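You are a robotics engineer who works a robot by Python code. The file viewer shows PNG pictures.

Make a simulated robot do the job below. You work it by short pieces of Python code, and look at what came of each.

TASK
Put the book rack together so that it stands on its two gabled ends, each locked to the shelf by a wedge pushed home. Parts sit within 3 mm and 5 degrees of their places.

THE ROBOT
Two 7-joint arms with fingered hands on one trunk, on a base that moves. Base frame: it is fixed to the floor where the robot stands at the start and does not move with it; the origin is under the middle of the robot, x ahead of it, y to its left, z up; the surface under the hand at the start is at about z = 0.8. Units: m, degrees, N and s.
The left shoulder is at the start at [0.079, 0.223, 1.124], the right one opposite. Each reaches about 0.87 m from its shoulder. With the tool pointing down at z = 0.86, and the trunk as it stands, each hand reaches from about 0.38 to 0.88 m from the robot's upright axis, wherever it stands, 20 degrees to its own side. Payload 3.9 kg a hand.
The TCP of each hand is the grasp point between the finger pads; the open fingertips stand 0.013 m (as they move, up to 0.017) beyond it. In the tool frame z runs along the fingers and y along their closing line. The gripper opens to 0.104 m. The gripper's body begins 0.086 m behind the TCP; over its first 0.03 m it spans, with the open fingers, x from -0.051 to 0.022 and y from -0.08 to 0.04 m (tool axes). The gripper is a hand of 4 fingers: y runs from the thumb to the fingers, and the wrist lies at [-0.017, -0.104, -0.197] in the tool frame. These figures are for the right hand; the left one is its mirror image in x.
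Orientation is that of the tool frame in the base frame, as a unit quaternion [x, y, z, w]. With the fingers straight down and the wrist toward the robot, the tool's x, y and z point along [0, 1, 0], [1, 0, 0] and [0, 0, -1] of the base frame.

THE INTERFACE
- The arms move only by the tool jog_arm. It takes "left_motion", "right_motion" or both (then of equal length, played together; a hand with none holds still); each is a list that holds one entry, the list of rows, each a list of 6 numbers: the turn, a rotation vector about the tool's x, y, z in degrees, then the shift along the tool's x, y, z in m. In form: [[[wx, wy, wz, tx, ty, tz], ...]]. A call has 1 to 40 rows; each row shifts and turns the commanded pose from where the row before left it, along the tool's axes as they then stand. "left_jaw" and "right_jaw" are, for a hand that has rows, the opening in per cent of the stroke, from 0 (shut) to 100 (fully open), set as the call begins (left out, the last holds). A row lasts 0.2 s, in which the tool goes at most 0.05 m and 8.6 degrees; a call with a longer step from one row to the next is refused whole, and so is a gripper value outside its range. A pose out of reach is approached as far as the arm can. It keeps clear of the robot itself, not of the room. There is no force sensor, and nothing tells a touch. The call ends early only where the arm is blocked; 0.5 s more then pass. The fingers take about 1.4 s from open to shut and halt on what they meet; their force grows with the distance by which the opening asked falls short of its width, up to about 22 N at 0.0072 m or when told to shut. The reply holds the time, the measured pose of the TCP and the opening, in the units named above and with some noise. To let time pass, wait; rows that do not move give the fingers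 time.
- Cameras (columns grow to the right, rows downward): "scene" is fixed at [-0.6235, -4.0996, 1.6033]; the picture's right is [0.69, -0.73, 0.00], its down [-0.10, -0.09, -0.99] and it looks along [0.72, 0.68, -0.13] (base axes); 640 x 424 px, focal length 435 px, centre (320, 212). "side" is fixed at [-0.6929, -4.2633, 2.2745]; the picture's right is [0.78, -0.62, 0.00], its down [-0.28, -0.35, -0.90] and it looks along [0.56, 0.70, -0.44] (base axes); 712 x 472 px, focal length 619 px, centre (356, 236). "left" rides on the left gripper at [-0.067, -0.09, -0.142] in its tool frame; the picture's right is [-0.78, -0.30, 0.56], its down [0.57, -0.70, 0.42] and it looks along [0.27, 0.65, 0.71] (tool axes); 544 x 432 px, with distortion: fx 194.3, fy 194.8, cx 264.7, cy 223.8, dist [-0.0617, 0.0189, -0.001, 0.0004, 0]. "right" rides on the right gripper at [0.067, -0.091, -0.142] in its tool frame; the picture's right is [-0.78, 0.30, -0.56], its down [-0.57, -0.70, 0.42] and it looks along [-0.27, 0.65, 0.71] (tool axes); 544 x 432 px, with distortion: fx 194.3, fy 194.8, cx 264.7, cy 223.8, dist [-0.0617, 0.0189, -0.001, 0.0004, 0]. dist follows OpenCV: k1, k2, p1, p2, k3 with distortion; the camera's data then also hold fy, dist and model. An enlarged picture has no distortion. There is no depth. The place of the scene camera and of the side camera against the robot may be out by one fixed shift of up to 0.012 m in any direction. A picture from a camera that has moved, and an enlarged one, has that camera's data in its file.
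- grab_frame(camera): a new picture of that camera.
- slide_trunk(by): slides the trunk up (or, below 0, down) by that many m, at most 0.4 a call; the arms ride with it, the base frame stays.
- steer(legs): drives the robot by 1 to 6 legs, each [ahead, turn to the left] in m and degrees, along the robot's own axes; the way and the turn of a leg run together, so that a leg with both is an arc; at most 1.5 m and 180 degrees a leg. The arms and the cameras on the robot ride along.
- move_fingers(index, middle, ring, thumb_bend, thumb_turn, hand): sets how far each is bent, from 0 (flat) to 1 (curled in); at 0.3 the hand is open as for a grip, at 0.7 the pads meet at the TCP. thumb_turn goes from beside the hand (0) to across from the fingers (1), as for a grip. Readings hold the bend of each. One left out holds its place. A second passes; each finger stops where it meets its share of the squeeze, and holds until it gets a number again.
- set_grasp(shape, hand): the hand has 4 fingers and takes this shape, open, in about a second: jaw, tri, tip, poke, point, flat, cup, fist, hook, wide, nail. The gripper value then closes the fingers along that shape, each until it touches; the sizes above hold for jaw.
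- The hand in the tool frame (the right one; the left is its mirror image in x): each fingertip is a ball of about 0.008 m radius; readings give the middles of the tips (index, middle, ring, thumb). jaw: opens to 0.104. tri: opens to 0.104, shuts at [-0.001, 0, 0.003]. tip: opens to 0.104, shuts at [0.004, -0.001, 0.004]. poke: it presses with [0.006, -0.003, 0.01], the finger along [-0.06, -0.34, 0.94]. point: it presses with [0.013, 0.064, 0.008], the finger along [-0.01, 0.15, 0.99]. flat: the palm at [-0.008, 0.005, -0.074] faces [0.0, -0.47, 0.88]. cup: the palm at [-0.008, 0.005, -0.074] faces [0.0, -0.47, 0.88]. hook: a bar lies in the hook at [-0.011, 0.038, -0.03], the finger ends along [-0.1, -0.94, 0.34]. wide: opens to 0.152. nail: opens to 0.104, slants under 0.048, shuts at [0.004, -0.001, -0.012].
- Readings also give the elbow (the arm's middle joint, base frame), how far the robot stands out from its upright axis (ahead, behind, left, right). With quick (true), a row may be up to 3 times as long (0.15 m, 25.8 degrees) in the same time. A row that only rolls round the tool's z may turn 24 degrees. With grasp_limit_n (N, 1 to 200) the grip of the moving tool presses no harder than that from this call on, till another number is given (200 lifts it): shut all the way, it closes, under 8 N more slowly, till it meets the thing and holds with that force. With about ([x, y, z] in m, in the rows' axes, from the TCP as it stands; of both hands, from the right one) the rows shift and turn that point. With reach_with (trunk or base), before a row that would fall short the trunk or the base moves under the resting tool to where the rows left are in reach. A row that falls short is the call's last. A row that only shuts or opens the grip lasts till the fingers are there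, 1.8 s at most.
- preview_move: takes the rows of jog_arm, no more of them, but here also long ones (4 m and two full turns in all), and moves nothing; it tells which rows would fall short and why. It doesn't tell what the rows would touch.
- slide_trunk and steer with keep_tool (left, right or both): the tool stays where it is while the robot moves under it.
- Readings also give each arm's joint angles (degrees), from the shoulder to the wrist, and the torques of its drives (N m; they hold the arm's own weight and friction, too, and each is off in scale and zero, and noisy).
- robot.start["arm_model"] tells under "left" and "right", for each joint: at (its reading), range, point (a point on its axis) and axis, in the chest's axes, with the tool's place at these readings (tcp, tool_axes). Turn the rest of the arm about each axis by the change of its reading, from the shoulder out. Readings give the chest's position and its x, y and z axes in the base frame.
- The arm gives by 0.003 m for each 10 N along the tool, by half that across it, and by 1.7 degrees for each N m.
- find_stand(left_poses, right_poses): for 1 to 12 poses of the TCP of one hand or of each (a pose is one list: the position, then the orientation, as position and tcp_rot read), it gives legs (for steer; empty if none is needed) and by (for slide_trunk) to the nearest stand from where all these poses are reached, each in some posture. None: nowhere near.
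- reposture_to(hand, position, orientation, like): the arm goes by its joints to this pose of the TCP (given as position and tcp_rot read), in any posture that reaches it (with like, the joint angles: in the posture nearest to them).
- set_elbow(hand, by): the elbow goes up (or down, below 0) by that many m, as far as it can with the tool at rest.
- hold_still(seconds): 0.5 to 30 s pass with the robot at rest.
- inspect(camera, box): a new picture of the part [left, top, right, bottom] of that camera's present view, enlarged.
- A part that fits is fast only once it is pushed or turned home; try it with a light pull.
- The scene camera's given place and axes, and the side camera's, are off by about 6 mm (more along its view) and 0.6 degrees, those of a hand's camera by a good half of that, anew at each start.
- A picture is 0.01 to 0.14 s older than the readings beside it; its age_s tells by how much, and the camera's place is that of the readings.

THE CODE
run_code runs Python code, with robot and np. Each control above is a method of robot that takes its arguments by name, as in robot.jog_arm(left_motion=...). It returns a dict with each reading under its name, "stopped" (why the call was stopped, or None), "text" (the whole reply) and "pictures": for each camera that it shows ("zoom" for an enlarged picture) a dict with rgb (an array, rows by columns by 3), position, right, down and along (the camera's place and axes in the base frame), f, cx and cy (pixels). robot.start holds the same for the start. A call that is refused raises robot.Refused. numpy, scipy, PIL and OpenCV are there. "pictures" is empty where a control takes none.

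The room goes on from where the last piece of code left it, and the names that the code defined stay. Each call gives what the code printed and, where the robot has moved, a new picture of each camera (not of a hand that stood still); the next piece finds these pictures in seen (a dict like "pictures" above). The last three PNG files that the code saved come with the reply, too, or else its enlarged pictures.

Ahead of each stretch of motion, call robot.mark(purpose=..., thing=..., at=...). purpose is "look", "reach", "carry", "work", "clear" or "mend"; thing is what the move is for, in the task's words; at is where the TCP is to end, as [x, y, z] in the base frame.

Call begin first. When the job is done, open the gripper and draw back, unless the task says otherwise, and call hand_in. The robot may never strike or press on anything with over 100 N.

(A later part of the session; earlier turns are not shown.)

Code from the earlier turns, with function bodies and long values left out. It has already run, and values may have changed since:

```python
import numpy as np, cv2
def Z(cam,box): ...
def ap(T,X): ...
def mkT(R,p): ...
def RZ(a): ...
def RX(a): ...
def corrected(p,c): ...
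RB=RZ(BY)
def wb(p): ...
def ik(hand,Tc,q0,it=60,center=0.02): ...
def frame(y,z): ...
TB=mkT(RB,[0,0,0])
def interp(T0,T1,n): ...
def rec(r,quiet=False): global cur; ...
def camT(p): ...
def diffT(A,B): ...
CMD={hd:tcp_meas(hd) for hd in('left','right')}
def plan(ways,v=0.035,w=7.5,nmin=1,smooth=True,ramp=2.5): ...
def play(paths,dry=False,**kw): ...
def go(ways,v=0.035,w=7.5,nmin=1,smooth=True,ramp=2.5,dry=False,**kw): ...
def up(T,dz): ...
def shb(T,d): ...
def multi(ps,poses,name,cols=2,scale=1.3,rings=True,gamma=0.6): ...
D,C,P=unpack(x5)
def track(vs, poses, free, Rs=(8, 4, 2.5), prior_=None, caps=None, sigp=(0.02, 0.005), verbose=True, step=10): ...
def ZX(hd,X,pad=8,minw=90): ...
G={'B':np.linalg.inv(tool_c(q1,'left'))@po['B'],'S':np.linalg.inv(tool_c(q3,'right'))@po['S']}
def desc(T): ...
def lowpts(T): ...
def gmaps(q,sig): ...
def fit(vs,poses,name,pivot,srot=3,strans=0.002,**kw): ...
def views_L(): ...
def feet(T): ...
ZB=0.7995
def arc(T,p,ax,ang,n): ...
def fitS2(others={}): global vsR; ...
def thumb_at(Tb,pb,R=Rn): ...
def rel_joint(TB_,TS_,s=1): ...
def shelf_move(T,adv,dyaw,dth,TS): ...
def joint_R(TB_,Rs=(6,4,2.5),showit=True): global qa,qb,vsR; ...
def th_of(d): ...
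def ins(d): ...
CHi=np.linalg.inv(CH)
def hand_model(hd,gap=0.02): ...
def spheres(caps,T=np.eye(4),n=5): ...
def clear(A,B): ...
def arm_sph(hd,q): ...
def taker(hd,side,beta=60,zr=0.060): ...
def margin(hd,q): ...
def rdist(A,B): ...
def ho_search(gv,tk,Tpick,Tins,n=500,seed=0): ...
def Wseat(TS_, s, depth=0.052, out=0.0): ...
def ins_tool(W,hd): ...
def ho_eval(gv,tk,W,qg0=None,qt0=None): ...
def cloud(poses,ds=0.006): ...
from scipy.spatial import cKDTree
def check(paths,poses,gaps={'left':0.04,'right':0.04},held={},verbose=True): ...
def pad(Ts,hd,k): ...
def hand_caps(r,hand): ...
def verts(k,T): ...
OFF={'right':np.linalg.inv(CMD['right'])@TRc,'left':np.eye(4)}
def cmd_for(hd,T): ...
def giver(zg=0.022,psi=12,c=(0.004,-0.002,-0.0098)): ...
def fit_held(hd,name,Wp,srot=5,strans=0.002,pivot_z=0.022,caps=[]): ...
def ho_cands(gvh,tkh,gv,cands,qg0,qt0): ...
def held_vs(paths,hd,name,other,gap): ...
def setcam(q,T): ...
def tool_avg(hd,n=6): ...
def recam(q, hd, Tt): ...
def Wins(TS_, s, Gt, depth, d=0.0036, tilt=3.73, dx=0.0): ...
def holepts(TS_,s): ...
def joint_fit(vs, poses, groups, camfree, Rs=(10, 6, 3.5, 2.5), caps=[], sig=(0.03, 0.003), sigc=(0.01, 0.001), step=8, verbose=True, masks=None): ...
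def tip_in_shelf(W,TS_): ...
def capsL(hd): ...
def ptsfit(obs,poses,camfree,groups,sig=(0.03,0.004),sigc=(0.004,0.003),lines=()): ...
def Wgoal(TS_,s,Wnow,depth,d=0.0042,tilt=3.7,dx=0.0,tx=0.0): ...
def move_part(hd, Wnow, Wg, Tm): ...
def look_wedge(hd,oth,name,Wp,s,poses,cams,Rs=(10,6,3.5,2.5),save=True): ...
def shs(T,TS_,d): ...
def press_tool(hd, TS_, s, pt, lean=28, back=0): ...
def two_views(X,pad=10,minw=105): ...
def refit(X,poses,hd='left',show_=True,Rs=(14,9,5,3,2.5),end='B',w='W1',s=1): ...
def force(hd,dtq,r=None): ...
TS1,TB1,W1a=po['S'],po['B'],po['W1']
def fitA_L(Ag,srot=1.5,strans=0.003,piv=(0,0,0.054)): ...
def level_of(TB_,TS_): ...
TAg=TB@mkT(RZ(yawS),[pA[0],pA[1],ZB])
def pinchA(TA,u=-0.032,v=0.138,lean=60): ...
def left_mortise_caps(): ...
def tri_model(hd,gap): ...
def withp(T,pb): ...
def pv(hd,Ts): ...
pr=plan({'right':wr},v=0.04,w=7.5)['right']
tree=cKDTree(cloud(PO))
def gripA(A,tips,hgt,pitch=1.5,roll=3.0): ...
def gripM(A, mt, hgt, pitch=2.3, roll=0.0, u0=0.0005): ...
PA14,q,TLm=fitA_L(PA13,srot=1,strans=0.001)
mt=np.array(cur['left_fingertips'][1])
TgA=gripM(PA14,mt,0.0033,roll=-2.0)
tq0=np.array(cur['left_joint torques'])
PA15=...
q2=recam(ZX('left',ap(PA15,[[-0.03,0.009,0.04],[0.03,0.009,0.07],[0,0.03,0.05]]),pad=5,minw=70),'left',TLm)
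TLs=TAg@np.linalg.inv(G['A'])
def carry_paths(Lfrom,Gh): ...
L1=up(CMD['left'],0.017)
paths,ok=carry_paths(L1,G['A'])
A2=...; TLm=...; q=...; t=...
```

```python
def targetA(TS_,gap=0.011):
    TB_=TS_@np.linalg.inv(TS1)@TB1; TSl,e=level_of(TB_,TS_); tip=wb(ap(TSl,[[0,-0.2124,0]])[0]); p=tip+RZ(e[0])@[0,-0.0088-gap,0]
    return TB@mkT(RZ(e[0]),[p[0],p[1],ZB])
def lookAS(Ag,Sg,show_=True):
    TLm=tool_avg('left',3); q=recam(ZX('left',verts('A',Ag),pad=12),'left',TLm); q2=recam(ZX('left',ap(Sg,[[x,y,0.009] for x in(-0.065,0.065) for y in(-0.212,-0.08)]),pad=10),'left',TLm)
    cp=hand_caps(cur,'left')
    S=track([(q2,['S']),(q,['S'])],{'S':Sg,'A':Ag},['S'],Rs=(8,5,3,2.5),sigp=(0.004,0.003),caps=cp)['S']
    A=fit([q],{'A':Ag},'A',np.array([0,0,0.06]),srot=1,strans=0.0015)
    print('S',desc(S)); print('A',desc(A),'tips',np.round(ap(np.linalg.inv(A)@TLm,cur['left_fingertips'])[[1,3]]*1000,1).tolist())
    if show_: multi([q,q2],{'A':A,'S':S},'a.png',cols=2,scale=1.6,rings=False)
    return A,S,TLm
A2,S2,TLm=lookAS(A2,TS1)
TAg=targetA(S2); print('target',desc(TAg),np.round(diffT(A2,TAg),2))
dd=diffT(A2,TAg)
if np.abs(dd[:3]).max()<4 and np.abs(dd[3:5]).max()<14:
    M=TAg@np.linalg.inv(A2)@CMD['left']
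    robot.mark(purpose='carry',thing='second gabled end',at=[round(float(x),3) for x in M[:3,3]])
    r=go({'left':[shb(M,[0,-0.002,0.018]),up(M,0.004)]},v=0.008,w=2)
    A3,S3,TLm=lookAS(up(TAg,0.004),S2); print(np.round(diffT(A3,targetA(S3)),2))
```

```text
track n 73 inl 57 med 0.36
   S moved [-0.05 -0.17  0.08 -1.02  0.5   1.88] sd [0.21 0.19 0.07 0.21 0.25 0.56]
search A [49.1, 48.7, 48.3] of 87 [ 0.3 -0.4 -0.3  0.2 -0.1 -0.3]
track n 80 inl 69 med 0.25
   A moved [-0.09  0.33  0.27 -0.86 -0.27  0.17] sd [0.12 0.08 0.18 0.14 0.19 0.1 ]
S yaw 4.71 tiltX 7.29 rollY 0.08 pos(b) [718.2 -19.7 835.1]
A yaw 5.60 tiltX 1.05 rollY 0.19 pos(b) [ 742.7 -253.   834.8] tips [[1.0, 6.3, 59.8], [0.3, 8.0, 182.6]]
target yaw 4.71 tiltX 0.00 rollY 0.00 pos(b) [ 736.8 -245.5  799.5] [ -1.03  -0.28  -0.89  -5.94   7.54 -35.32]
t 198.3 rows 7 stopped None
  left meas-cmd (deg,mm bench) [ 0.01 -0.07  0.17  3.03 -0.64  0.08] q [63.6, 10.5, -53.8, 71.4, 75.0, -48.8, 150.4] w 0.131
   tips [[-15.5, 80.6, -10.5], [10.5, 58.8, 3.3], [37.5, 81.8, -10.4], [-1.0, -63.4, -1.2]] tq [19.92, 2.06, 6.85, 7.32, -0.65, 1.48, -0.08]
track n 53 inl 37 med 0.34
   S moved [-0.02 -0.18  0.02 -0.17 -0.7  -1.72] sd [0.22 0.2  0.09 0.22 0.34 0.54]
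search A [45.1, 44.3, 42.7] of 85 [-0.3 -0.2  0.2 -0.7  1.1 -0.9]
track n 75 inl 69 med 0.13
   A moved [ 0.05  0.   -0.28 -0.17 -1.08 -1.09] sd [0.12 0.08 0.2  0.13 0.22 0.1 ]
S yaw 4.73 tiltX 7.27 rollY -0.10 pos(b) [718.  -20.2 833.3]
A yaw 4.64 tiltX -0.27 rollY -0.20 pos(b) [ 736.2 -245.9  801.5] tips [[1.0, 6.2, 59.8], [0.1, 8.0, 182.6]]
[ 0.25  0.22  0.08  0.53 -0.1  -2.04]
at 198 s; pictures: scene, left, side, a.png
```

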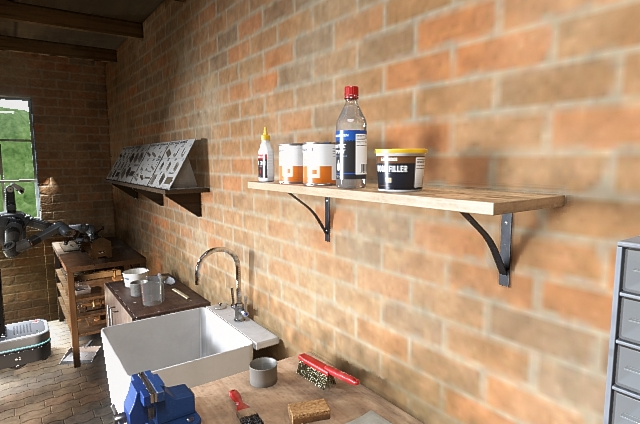

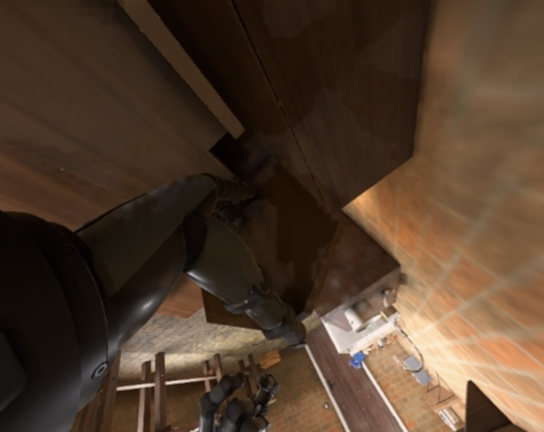

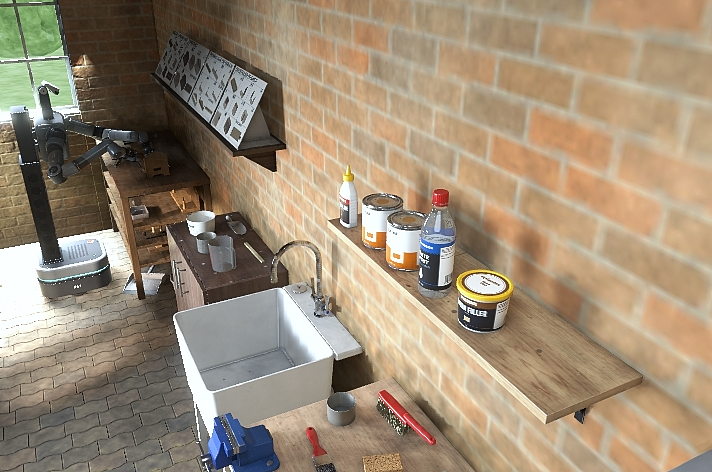

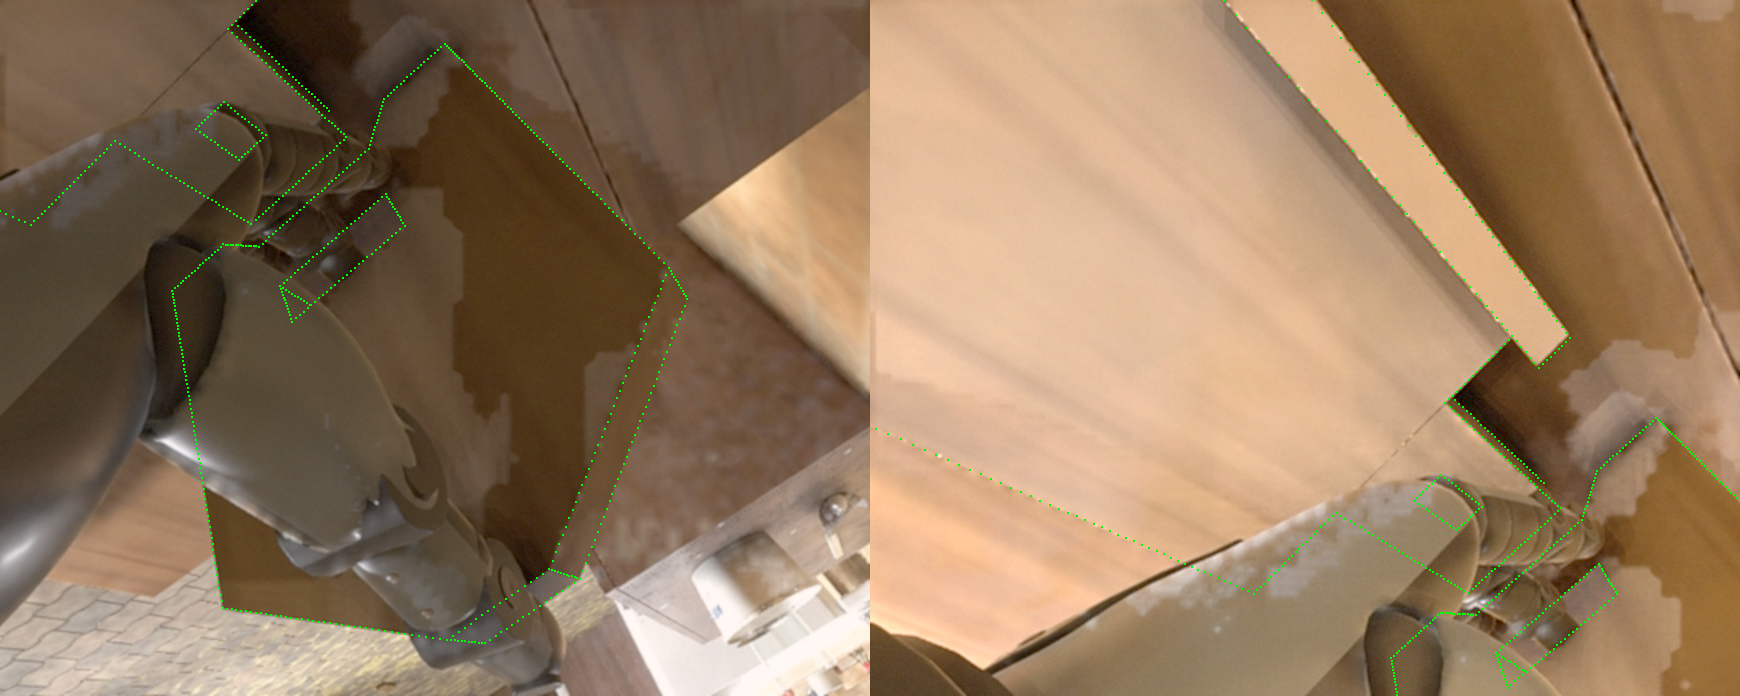

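```python
tq0=np.array(cur['left_joint torques'])
r=go({'left':[shb(CMD['left'],[0.0004,0,-0.004])]},nmin=3); print(force('left',np.array(cur['left_joint torques'])-tq0))
r=robot.set_grasp(shape='tri',hand='right'); rec(r,True)
A3,S3,TLm=lookAS(targetA(S3),S3,show_=False)
TRm=tool_avg('right'); qR=recam(ZX('right',np.r_[verts('A',A3),holepts(S3,-1)],pad=15),'right',TRm)
po,qs=joint_fit([(qR,['A','S'],'R')],{'A':A3,'S':S3},[],['R'],Rs=(16,12,8,4,3),sigc=(0.01,0.003),caps=hand_caps(cur,'left')+hand_caps(cur,'right'))
AR=camT(qR)@np.linalg.inv(camT(qs[0]))@A3; print('A seen by right',desc(AR))
q4=corrected(Z('side',[125,130,185,180]),C['side'])
multi([qs[0],q4],{'A':A3,'S':S3},'a.png',cols=2,scale=1.6)
```

```text
t 199.1 rows 3 stopped None
  left meas-cmd (deg,mm bench) [ 0.01 -0.11  0.13  2.98 -1.05  0.14] q [63.4, 10.3, -53.7, 70.9, 75.1, -48.6, 149.9] w 0.1314
   tips [[-15.5, 80.6, -10.5], [10.5, 58.8, 3.3], [37.5, 81.8, -10.4], [-2.6, -65.0, -0.8]] tq [18.96, 1.73, 6.06, 6.75, -0.46, 1.0, -0.17]
[-0.8  0.1 -1.8]
track n 54 inl 37 med 0.35
   S moved [-0.05 -0.17 -0.04 -0.4  -0.62 -0.01] sd [0.22 0.2  0.08 0.22 0.35 0.53]
search A [45.6, 44.9, 43.8] of 84 [-0.1 -0.  -0.1 -0.6  0.7 -0.6]
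track n 77 inl 68 med 0.17
   A moved [ 0.08  0.01 -0.14 -0.01 -0.73 -0.66] sd [0.13 0.07 0.16 0.12 0.23 0.1 ]
S yaw 4.69 tiltX 7.22 rollY -0.26 pos(b) [717.7 -20.8 833.2]
A yaw 4.52 tiltX -0.04 rollY -0.02 pos(b) [ 736.1 -246.1  798.3] tips [[1.0, 6.1, 59.4], [1.2, 7.9, 184.0]]
  view 0 A n 217 inl 203;  view 0 S n 54 inl 42;
[[-0.15 -0.34  0.14 -0.68  0.71 -2.52]]
A seen by right yaw 4.78 tiltX 0.06 rollY -0.31 pos(b) [ 737.2 -242.1  800.1]
at 205 s; pictures: scene, right, side, a.png
```

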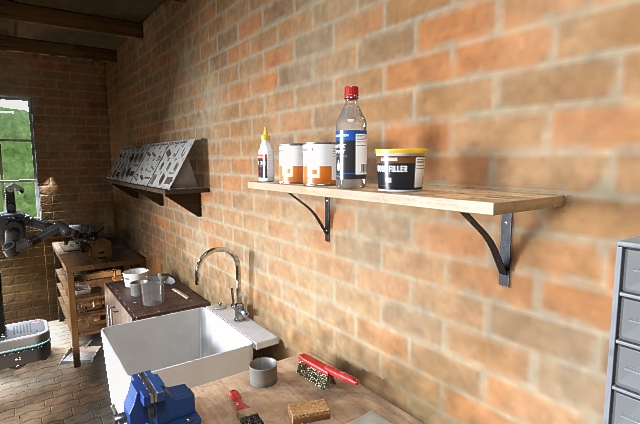

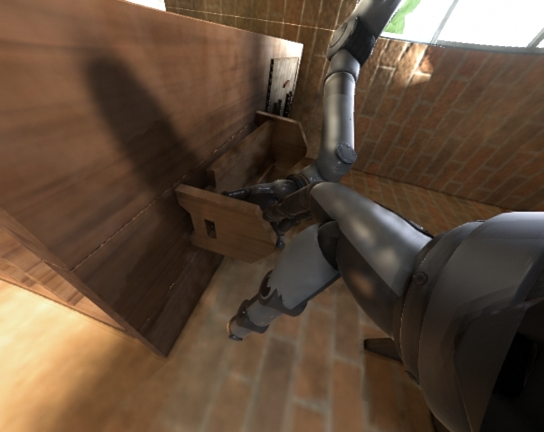

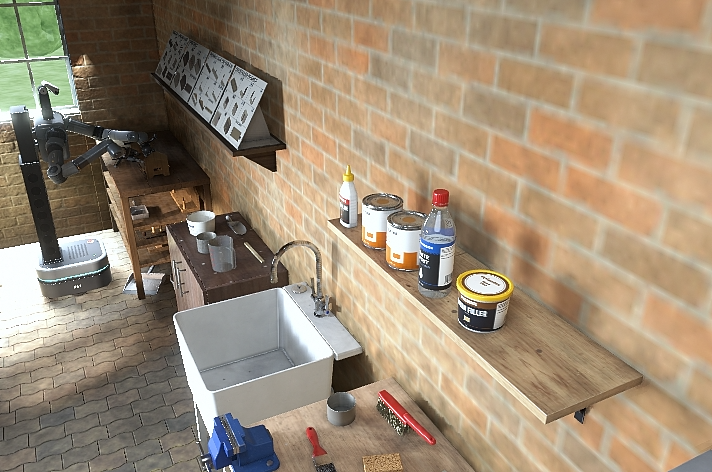

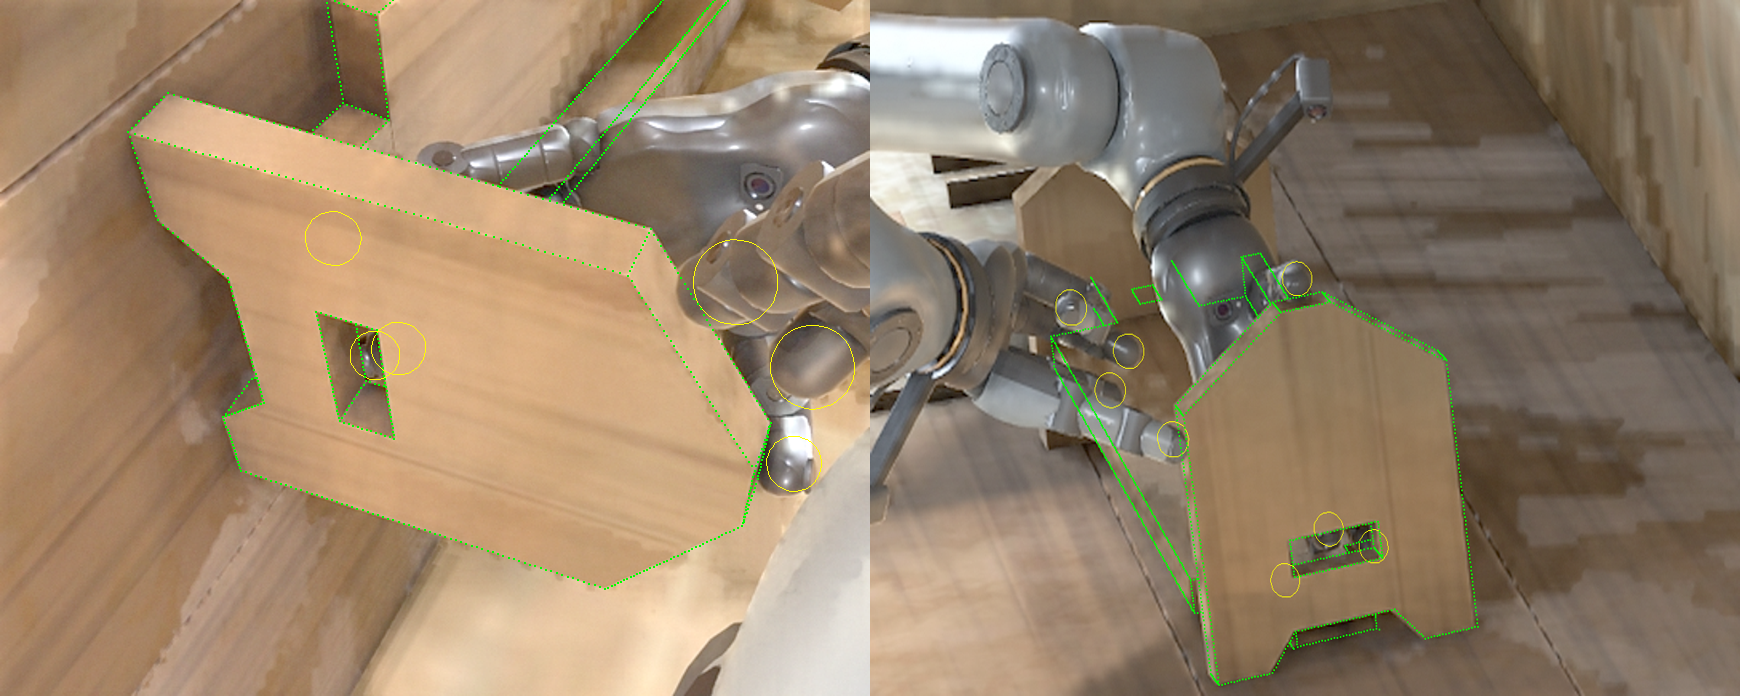

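```python
AR=TB@mkT(RZ(4.65),[0.7372,-0.2422,ZB]); OFF['right']=np.linalg.inv(CMD['right'])@TRm
TRp=pinchA(AR,-0.036,0.136,60); pre=TRp@mkT(np.eye(3),[0,0,-0.07])
paths=plan({'right':[cmd_for('right',shb(pre,[-0.005,-0.02,0.003])),cmd_for('right',TRp@mkT(np.eye(3),[0,0,-0.05])),cmd_for('right',TRp)]},v=0.02,w=5)
SL=spheres(left_mortise_caps(),TLm); treeA=cKDTree(cloud({'A':AR},0.004))
o=[]
for T in paths['right']:
    S_=spheres(tri_model('right',0.046),T@OFF['right']); o.append((clear(S_,SL)[0]*1000,(treeA.query(S_[0])[0]-S_[1]).min()*1000))
print(np.round(o).T)
if np.min(o)>5:
    robot.mark(purpose='reach',thing='second gabled end',at=[round(float(x),3) for x in TRp[:3,3]])
    r=play(paths,right_jaw=42,grasp_limit_n=200)
    TRm=tool_avg('right'); qR=recam(ZX('right',verts('A',AR),pad=15),'right',TRm)
    AR2=fit([qR],{'A':AR},'A',np.array([0,0,0.1]),srot=0.7,strans=0.002); print(desc(AR2)); print('tips in A',np.round(ap(np.linalg.inv(AR2)@TRm,cur['right_fingertips'])*1000,1).tolist())
    q4=corrected(Z('side',[135,135,175,170]),C['side'])
    multi([qR,q4],{'A':AR2},'a.png',cols=2,scale=1.6)
```

```text
[[113. 107.  96.  88.  80.  73.  62.  50.  36.  26.  22.  20.]
 [ 77.  68.  55.  45.  38.  33.  27.  19.  12.  11.  11.   7.]]
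t 208.2 rows 12 stopped None
  right meas-cmd (deg,mm bench) [-0.04  0.08  0.23  0.5  -2.24  0.52] q [1.3, 63.4, -0.1, 122.2, 89.7, -41.2, -94.2] w 0.0435
   tips [[8.9, 29.4, 3.2], [-11.0, 29.5, 4.1], [-29.6, -8.2, -53.6], [0.0, -30.6, 3.6]] tq [9.13, 9.34, 8.12, 3.68, -0.47, 0.86, 0.16]
search A [84.3, 83.8, 83.6] of 130 [ 0.   0.1  0.1  0.5  0.3 -0.1]
track n 131 inl 128 med 0.29
   A moved [-0.09 -0.2   0.01 -0.31 -0.31  0.9 ] sd [0.08 0.09 0.04 0.16 0.08 0.14]
yaw 4.77 tiltX -0.08 rollY -0.06 pos(b) [ 737.2 -242.2  800.3]
tips in A [[-37.5, 28.8, 125.1], [-26.7, 28.9, 141.8], [-67.3, -8.9, 186.8], [-32.7, -31.2, 132.5]]
at 208 s; pictures: scene, right, side, a.png
```

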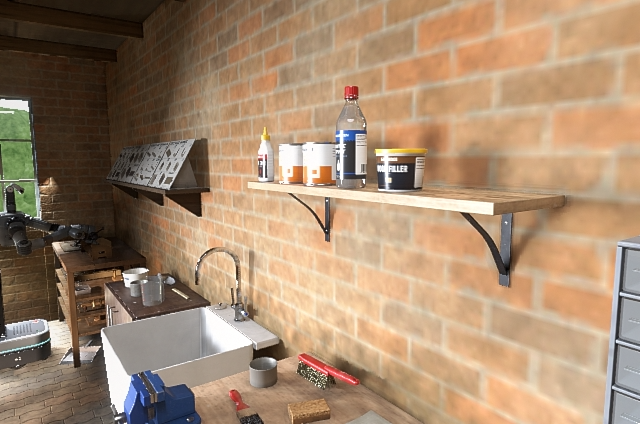

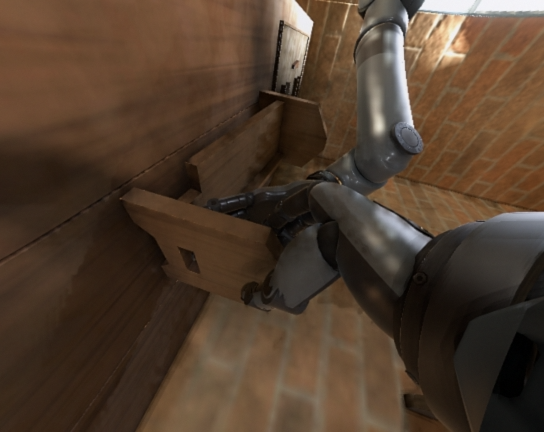

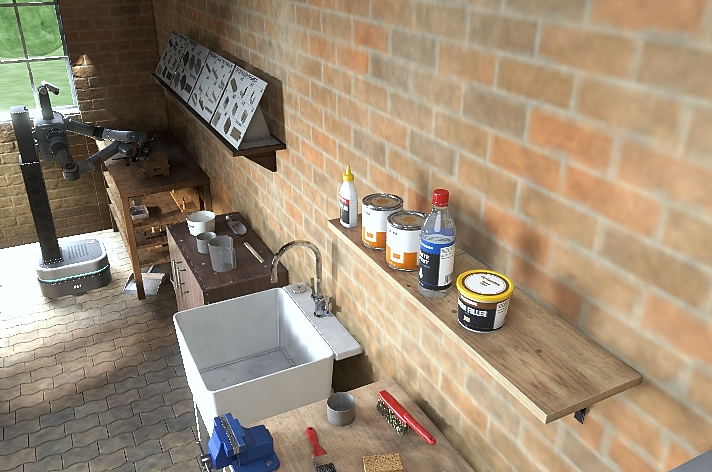

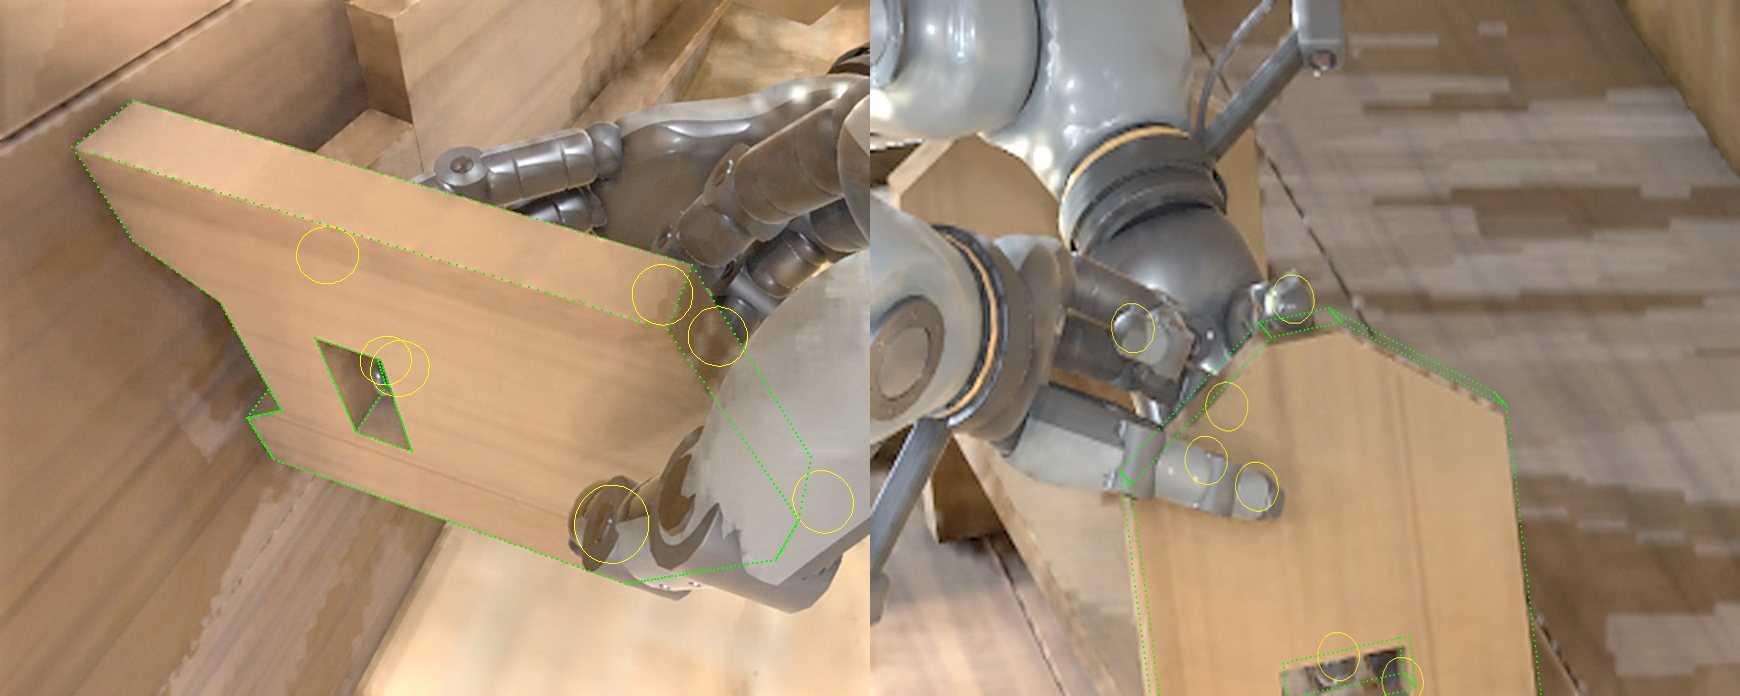

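```python
r=robot.jog_arm(right_motion=[[[0,0,0,0,0,0]]],right_jaw=0); rec(r,True); print(r['clock'],r['right_gripper_width'],r['right_fingertips'])
if 0.011<r['right_gripper_width']<0.02:
    robot.mark(purpose='clear',thing='second gabled end',at=[round(float(x),3) for x in CMD['left'][:3,3]])
    r=robot.move_fingers(middle=0.29,thumb_bend=0.14,hand='left'); rec(r,True); print(r['clock'],r['left_bend'],r['left_fingertips'])
def lookA_R(Ag,show_=True):
    TRm=tool_avg('right',4); qR=recam(ZX('right',verts('A',Ag),pad=15),'right',TRm)
    A=fit([qR],{'A':Ag},'A',np.array([0,0,0.1]),srot=0.7,strans=0.0015); print('A by right',desc(A)); return A,qR,TRm
AR3,qR,TRm=lookA_R(AR2)
A4,S4,TLm=lookAS(A3,S3)
```

```text
210.3 0.0134 [[0.0083, 0.0135, 0.0031], [-0.011, 0.0143, 0.004], [-0.0303, -0.0068, -0.0589], [-0.0002, -0.015, 0.0035]]
211.6 [0.12, 0.29, 0.13, 0.01, 0.96] [[-0.0155, 0.0806, -0.0105], [0.0118, 0.061, 0.003], [0.0375, 0.0818, -0.0104], [-0.0008, -0.0721, -0.0045]]
search A [85.5, 84.9, 83.5] of 139 [ 0.2  0.1 -0.5 -0.3  0.1  0. ]
track n 137 inl 137 med 0.29
   A moved [ 0.17 -0.01 -0.94  0.75  0.28 -0.31] sd [0.06 0.07 0.04 0.14 0.08 0.1 ]
A by right yaw 3.32 tiltX 0.30 rollY 0.05 pos(b) [ 737.4 -241.5  800. ]
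track n 50 inl 35 med 0.36
   S moved [-0.04 -0.17  0.04 -0.35 -0.11  0.21] sd [0.22 0.21 0.09 0.23 0.35 0.52]
search A [44.1, 43.7, 43.3] of 80 [ 0.1 -0.1 -0.4  0.1 -0.   0.3]
track n 68 inl 63 med 0.13
   A moved [ 0.17  0.08 -0.92 -0.29  0.3   0.18] sd [0.14 0.1  0.28 0.19 0.27 0.17]
S yaw 4.73 tiltX 7.18 rollY -0.44 pos(b) [717.3 -21.  833.4]
A yaw 3.25 tiltX 0.26 rollY -0.03 pos(b) [ 736.  -245.7  798.7] tips [[-0.2, 6.1, 56.4], [-1.7, 12.0, 190.1]]
at 212 s; pictures: scene, right, left, side, a.png
```

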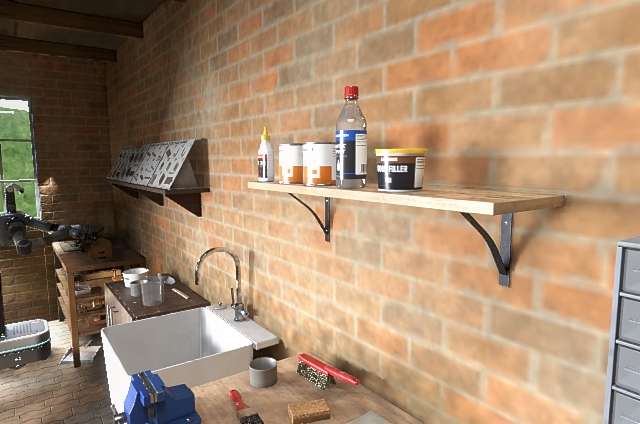

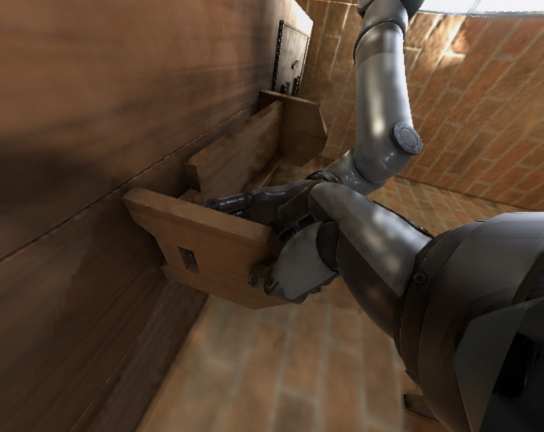

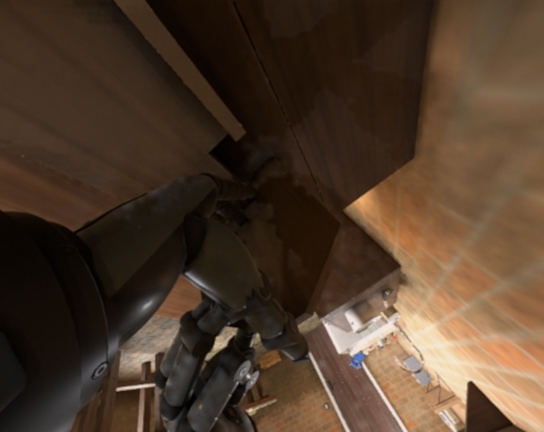

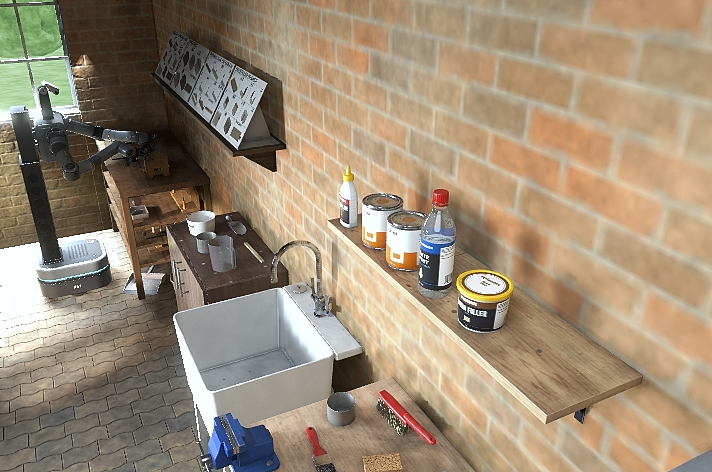

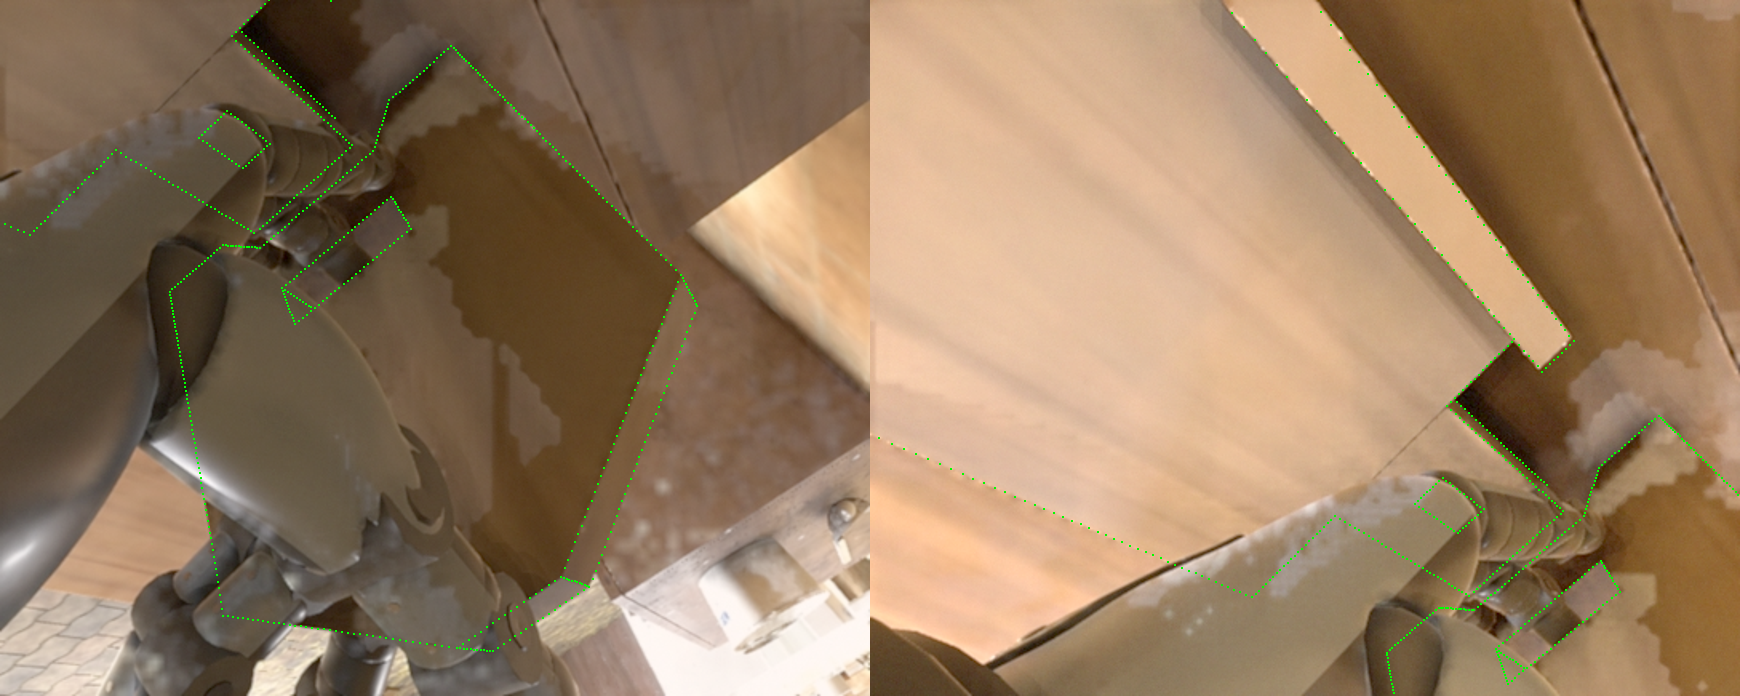

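```python
def lipgrip(TS_,ys=-0.06,lean=15,h=0.0165,yaw=0):
    R=RX(-lean)@frame([1,0,0],[0,0,-1]); return TS_@mkT(R,[0.065-0.0057,ys,0.009+h])
S4=TB@mkT(RZ(4.7)@RX(7.25),[0.7180,-0.0205,0.8333]); B4=S4@np.linalg.inv(TS1)@TB1; Sl,_=level_of(B4,S4); Send=shs(Sl,Sl,[0,-0.074,0])
TRr=shb(TRm,[-0.001,-0.004,-0.002]); SR=spheres(tri_model('right',0.014),TRr); aR=arm_sph('right',np.array(cur['right_joint angles']))
treeA=cKDTree(cloud({'A':A4},0.005))
for ys in(-0.08,-0.06,-0.04):
  for lean in(0,15,25):
    o=[]
    for S_ in(S4,Sl,Send):
        T=lipgrip(S_,ys,lean); qq,ee,_=ik('left',CHi@T,[50,30,-50,80,40,-60,90]); SLm=spheres(hand_model('left',0.012),T); aL=arm_sph('left',qq)
        o.append((round(min(clear(SLm,SR)[0],clear(aL,SR)[0],clear(SLm,aR)[0])*1000),round((treeA.query(SLm[0])[0]-SLm[1]).min()*1000)))
    print(ys,lean,o,np.round(qq),'%.4f'%ee)
print(np.round(RB.T@lipgrip(S4)[:3,:3],2).T)
```

```text
-0.08 0 [(-4, 33), (40, 75), (24, 39)] [ 88.  -4. -80.  43.  52. -69.  78.] 0.0000
-0.08 15 [(38, 75), (80, 115), (33, 53)] [ 77.   6. -70.  60.  40. -64.  86.] 0.0000
-0.08 25 [(66, 103), (105, 127), (48, 53)] [ 69.  10. -65.  67.  34. -59.  89.] 0.0000
-0.06 0 [(14, 52), (55, 91), (19, 42)] [ 84.   2. -77.  52.  47. -72.  79.] 0.0000
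-0.06 15 [(57, 94), (97, 133), (41, 73)] [ 74.  10. -69.  66.  38. -66.  85.] 0.0000
-0.06 25 [(85, 123), (123, 147), (61, 73)] [ 67.  13. -63.  71.  33. -60.  88.] 0.0000
-0.04 0 [(33, 72), (72, 108), (22, 51)] [ 82.   6. -76.  59.  45. -74.  80.] 0.0000
-0.04 15 [(76, 114), (114, 151), (54, 88)] [ 72.  14. -67.  71.  37. -67.  85.] 0.0000
-0.04 25 [(105, 142), (142, 167), (77, 93)] [ 64.  16. -62.  76.  32. -61.  87.] 0.0000
[[-0.08  0.99 -0.13]
 [ 1.    0.08  0.  ]
 [ 0.01 -0.13 -0.99]]
at 212 s; pictures: none, as the robot has not moved
```

```python
Tlip=lipgrip(S4,-0.07,15); Th=shb(Tlip,[-0.005,0.004,0.05]); L0=CMD['left']; nA=A4[:3,1]
def sh(T,d): T=T.copy(); T[:3,3]+=d; return T
I=interp(L0,Th,10)
wl=[sh(L0,nA*0.025),sh(I[0],(L0[:3,3]-I[0][:3,3])+nA*0.07+[0,0,0.015]),withp(I[4],[0.755,-0.125,0.95]),withp(I[7],[0.775,-0.095,0.925]),Th]
paths=plan({'left':wl},v=0.022,w=7.5,ramp=3)
def lmodel():
    return left_mortise_caps()
treeAll=cKDTree(cloud({'A':A4,'S':S4,'B':B4},0.005)); o=[]
for T in paths['left']:
    S_=spheres(lmodel(),T); o.append(((treeAll.query(S_[0])[0]-S_[1]).min()*1000,clear(S_,SR)[0]*1000))
print(np.round(o).T.astype(int)); check(paths,{'S':S4,'B':B4},gaps={'left':0.12,'right':0.014})
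print(pv('left',paths['left']+[Tlip,lipgrip(Sl,-0.07,15),lipgrip(Send,-0.07,15)]))
```

```text
[[-2 -1 -3  1  5  7 16 18 12 16 22 29 37 47 51 53 54 55 54 54]
 [18 20 21 27 36 40 43 44 45 46 49 54 61 69 77 85 95 90 80 77]]
L hand, arm, low [held, low] | R hand, arm, low [held, low] | between (mm)
[[ 17  52  34 100 261 117  -6]
 [ 16  47  34 100 261 117  -3]
 [ 14  42  35 100 261 117   2]
 [ 19  44  43 100 261 117   9]
 [ 20  50  52 100 261 117  14]
 [ 19  60  60 100 261 117  14]
 [ 22  72  66 100 261 117  15]
 [ 23  83  72 100 261 117  15]
 [ 27  95  78 100 261 117  15]
 [ 29 104  83 100 261 117  14]
 [ 31 112  87 100 261 117  14]
 [ 32 117  90 100 261 117  16]
 [ 32 120  90 100 261 117  21]
 [ 34 120  89 100 261 117  30]
 [ 38 120  87 100 261 117  42]
 [ 43 119  87 100 261 117  54]
 [ 46 118  86 100 261 117  63]
 [ 49 117  85 100 261 117  67]
 [ 50 116  83 100 261 117  63]
 [ 50 115  83 100 261 117  59]]
end q {'left': array([ 84.,  24., -82.,  79.,  51., -68.,  90.]), 'right': array([  1.,  63.,  -1., 123.,  89., -41., -93.])}
every row is in reach
at 212 s; pictures: scene, side
```

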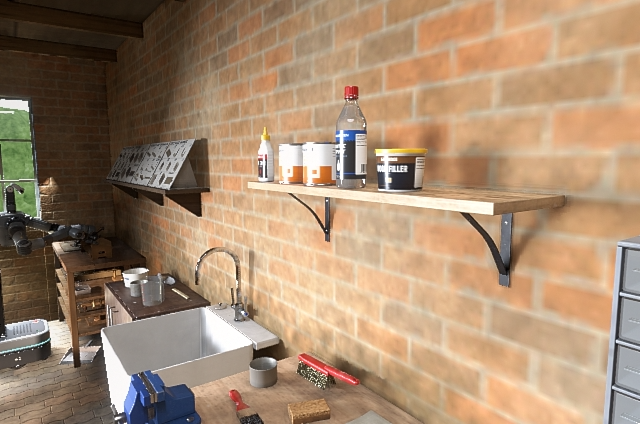

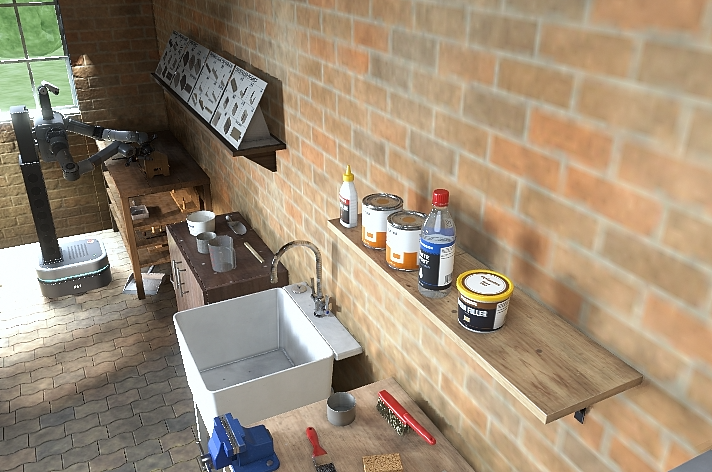

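```python
wl=[sh(L0,nA*0.014),sh(L0,nA*0.036+[0,0,0.013]),sh(I[0],(L0[:3,3]-I[0][:3,3])+nA*0.07+[0,0,0.032]),withp(I[4],[0.755,-0.125,0.962]),withp(I[7],[0.775,-0.095,0.93]),Th]
paths=plan({'left':wl},v=0.022,w=7.5,ramp=3); o=[]
for T in paths['left']:
    S_=spheres(lmodel(),T); o.append(((treeAll.query(S_[0])[0]-S_[1]).min()*1000,clear(S_,SR)[0]*1000))
print(np.round(o).T.astype(int))
robot.mark(purpose='reach',thing='shelf',at=[round(float(x),3) for x in Tlip[:3,3]])
r=play(paths)
if r is not None:
    r=robot.set_grasp(shape='jaw',hand='left'); rec(r,True)
    TLm=tool_avg('left'); q2=recam(ZX('left',ap(S4,[[x,y,0.009] for x in(-0.065,0.065) for y in(-0.23,-0.03)]),pad=10),'left',TLm)
    po,qs=joint_fit([(q2,['S','A'],'L')],{'S':S4,'A':A4},[['S'],['A']],[],Rs=(12,8,5,3,2.5),caps=hand_caps(cur,'left')+hand_caps(cur,'right'),sig=(0.004,0.003))
    print(desc(po['S']),'|',desc(po['A'])); multi(qs,po,'a.png',cols=1,scale=2)
```

```text
[[-2  0  5 14 17 20 26 30 24 24 29 35 41 47 54 55 56 56 55 54 54]
 [18 20 25 33 43 47 50 51 51 51 52 54 58 63 71 78 86 95 91 81 77]]
t 216.2 rows 21 stopped None
  left meas-cmd (deg,mm bench) [ 0.14 -0.11  0.01  1.6  -0.5  -0.01] q [84.7, 23.4, -82.7, 78.6, 51.4, -66.9, 89.9] w 0.1403
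   tips [[-15.5, 80.6, -10.5], [11.6, 63.5, 3.1], [37.5, 81.8, -10.4], [-0.8, -72.1, -4.5]] tq [19.23, 6.78, 6.68, 1.82, -1.28, 0.46, 0.04]
  view 0 S n 116 inl 96;  view 0 A n 47 inl 40;
[[-0.13  0.18 -0.2  -0.38  2.69  0.29]
 [ 0.83 -0.18 -0.83  0.17  4.95  1.55]]
yaw 4.49 tiltX 7.12 rollY 0.21 pos(b) [717.4 -17.9 833.9] | yaw 2.42 tiltX 1.09 rollY -0.21 pos(b) [ 735.9 -240.8  800.3]
at 217 s; pictures: scene, left, side, a.png
```

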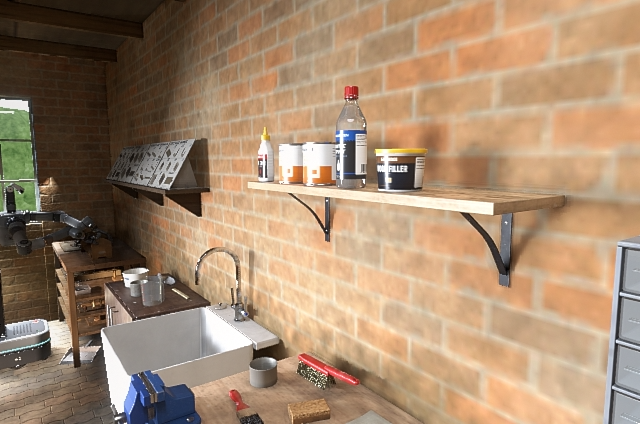

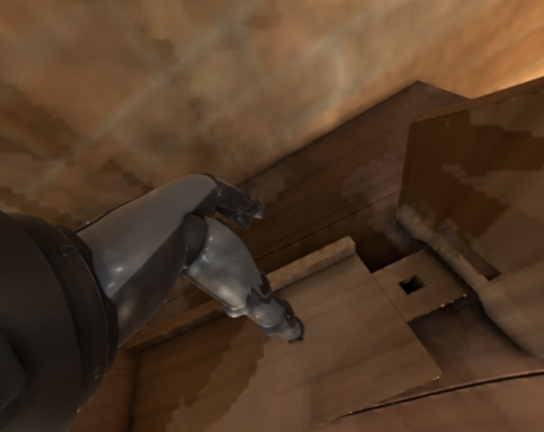

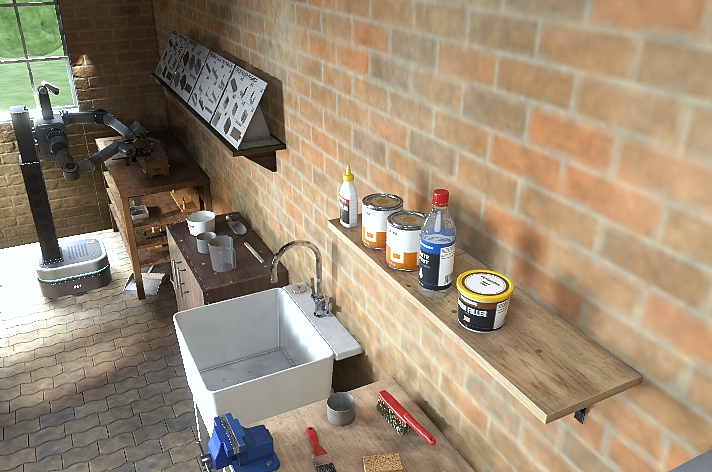

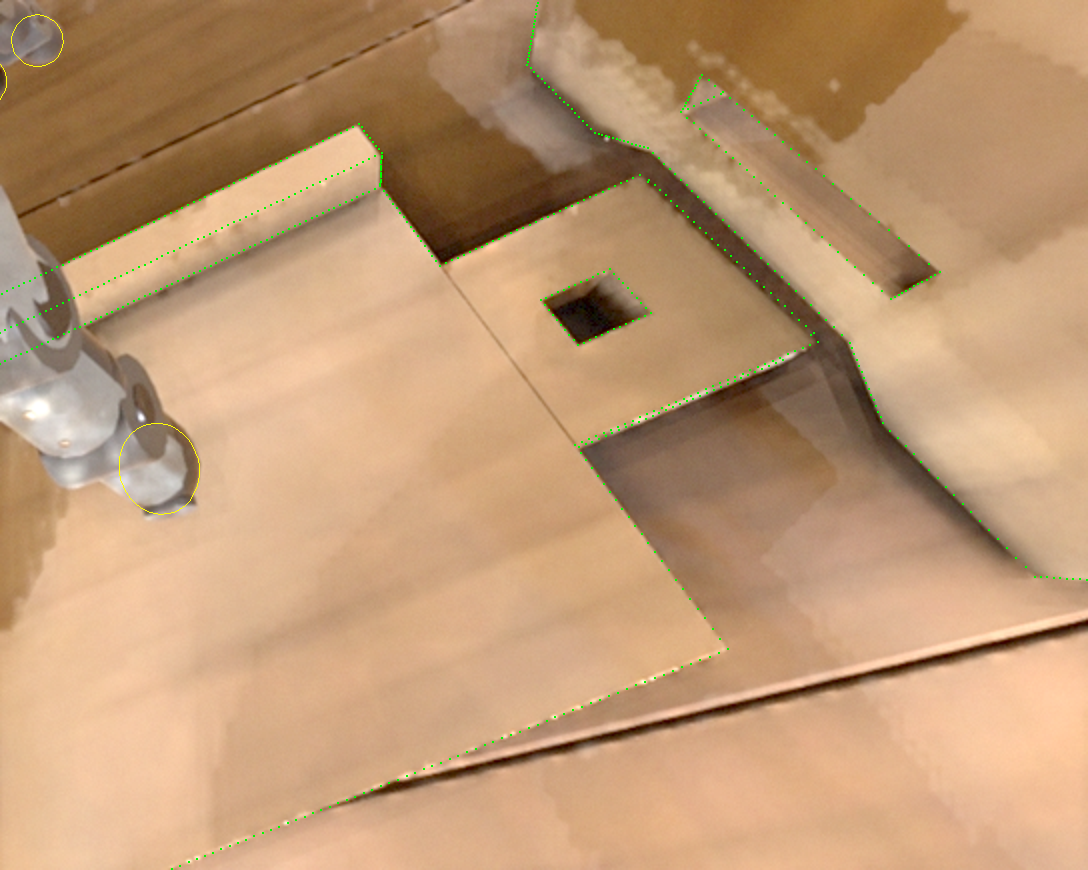

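```python
S5,A5=po['S'],po['A']; S5=TB@mkT(RZ(4.55)@RX(7.2),wb(S5[:3,3])); B5=S5@np.linalg.inv(TS1)@TB1
OFF['left']=np.linalg.inv(CMD['left'])@TLm; Tlip=lipgrip(S5,-0.07,15,h=0.017)
r=go({'left':[cmd_for('left',up(Tlip,0.03)),cmd_for('left',Tlip)]},v=0.009,nmin=8,left_jaw=32)
def lookSA(Sg,Ag,Rs=(10,6,4,2.5),sig=(0.01,0.003),tight=True,rings=False):
    TLm=tool_avg('left',4); vs=[recam(ZX('left',np.r_[ap(Sg,[[x,y,0.009] for x in(-0.065,0.065) for y in(-0.212,-0.08)]),verts('A',Ag)],pad=5),'left',TLm)]
    if tight: vs.append(recam(ZX('left',np.r_[ap(Ag,[[x,0.009,v] for x in(-0.032,0.032) for v in(0.04,0.068)]),ap(Sg,[[x,y,0.009] for x in(-0.03,0.03) for y in(-0.212,-0.17)])],pad=6,minw=90),'left',TLm))
    po,qs=joint_fit([(q,['S','A'],'L') for q in vs],{'S':Sg,'A':Ag},[['S'],['A']],[],Rs=Rs,caps=hand_caps(cur,'left')+hand_caps(cur,'right'),sig=sig)
    print('S',desc(po['S']),'| A',desc(po['A'])); rel_joint(po['A'],po['S'],-1); multi(qs,po,'a.png',cols=2,scale=1.6,rings=rings)
    return po['S'],po['A'],TLm
S6,A6,TLm=lookSA(S5,A5,rings=True); print('tips in shelf',np.round(ap(np.linalg.inv(S6)@TLm,cur['left_fingertips'])*1000,1).tolist())
```

```text
t 219.2 rows 8 stopped None
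  left meas-cmd (deg,mm bench) [ 0.14 -0.16  0.28  2.13 -0.49 -0.25] q [80.6, 20.3, -85.0, 74.3, 47.2, -63.2, 91.3] w 0.0343
   tips [[-9.6, 24.0, 4.4], [11.4, 24.5, 4.1], [31.8, 25.1, 0.3], [0.6, -24.8, 3.2]] tq [19.45, 5.78, 6.61, 1.91, -1.24, 0.36, 0.13]
  view 0 S n 89 inl 73;  view 0 A n 39 inl 38;  view 1 S n 88 inl 63;  view 1 A n 86 inl 75;
[[ 0.65 -0.97  0.48 -0.38  0.72  3.06]
 [ 0.57  0.24 -0.01  1.58 -0.28 -2.08]]
S yaw 5.04 tiltX 7.85 rollY -1.04 pos(b) [717.  -17.6 837.1] | A yaw 2.41 tiltX 1.66 rollY 0.03 pos(b) [ 737.5 -241.   798.2]
tenon tip in end frame (mm) [-1.47 14.49  9.49] shoulder [-4.29 76.07 16.17] rel yaw/tilt/roll [ 2.62  6.19 -0.99]
tips in shelf [[84.9, -81.8, 19.3], [85.3, -61.5, 14.0], [86.0, -40.8, 12.2], [36.1, -71.4, 18.6]]
at 219 s; pictures: scene, left, side, a.png
```

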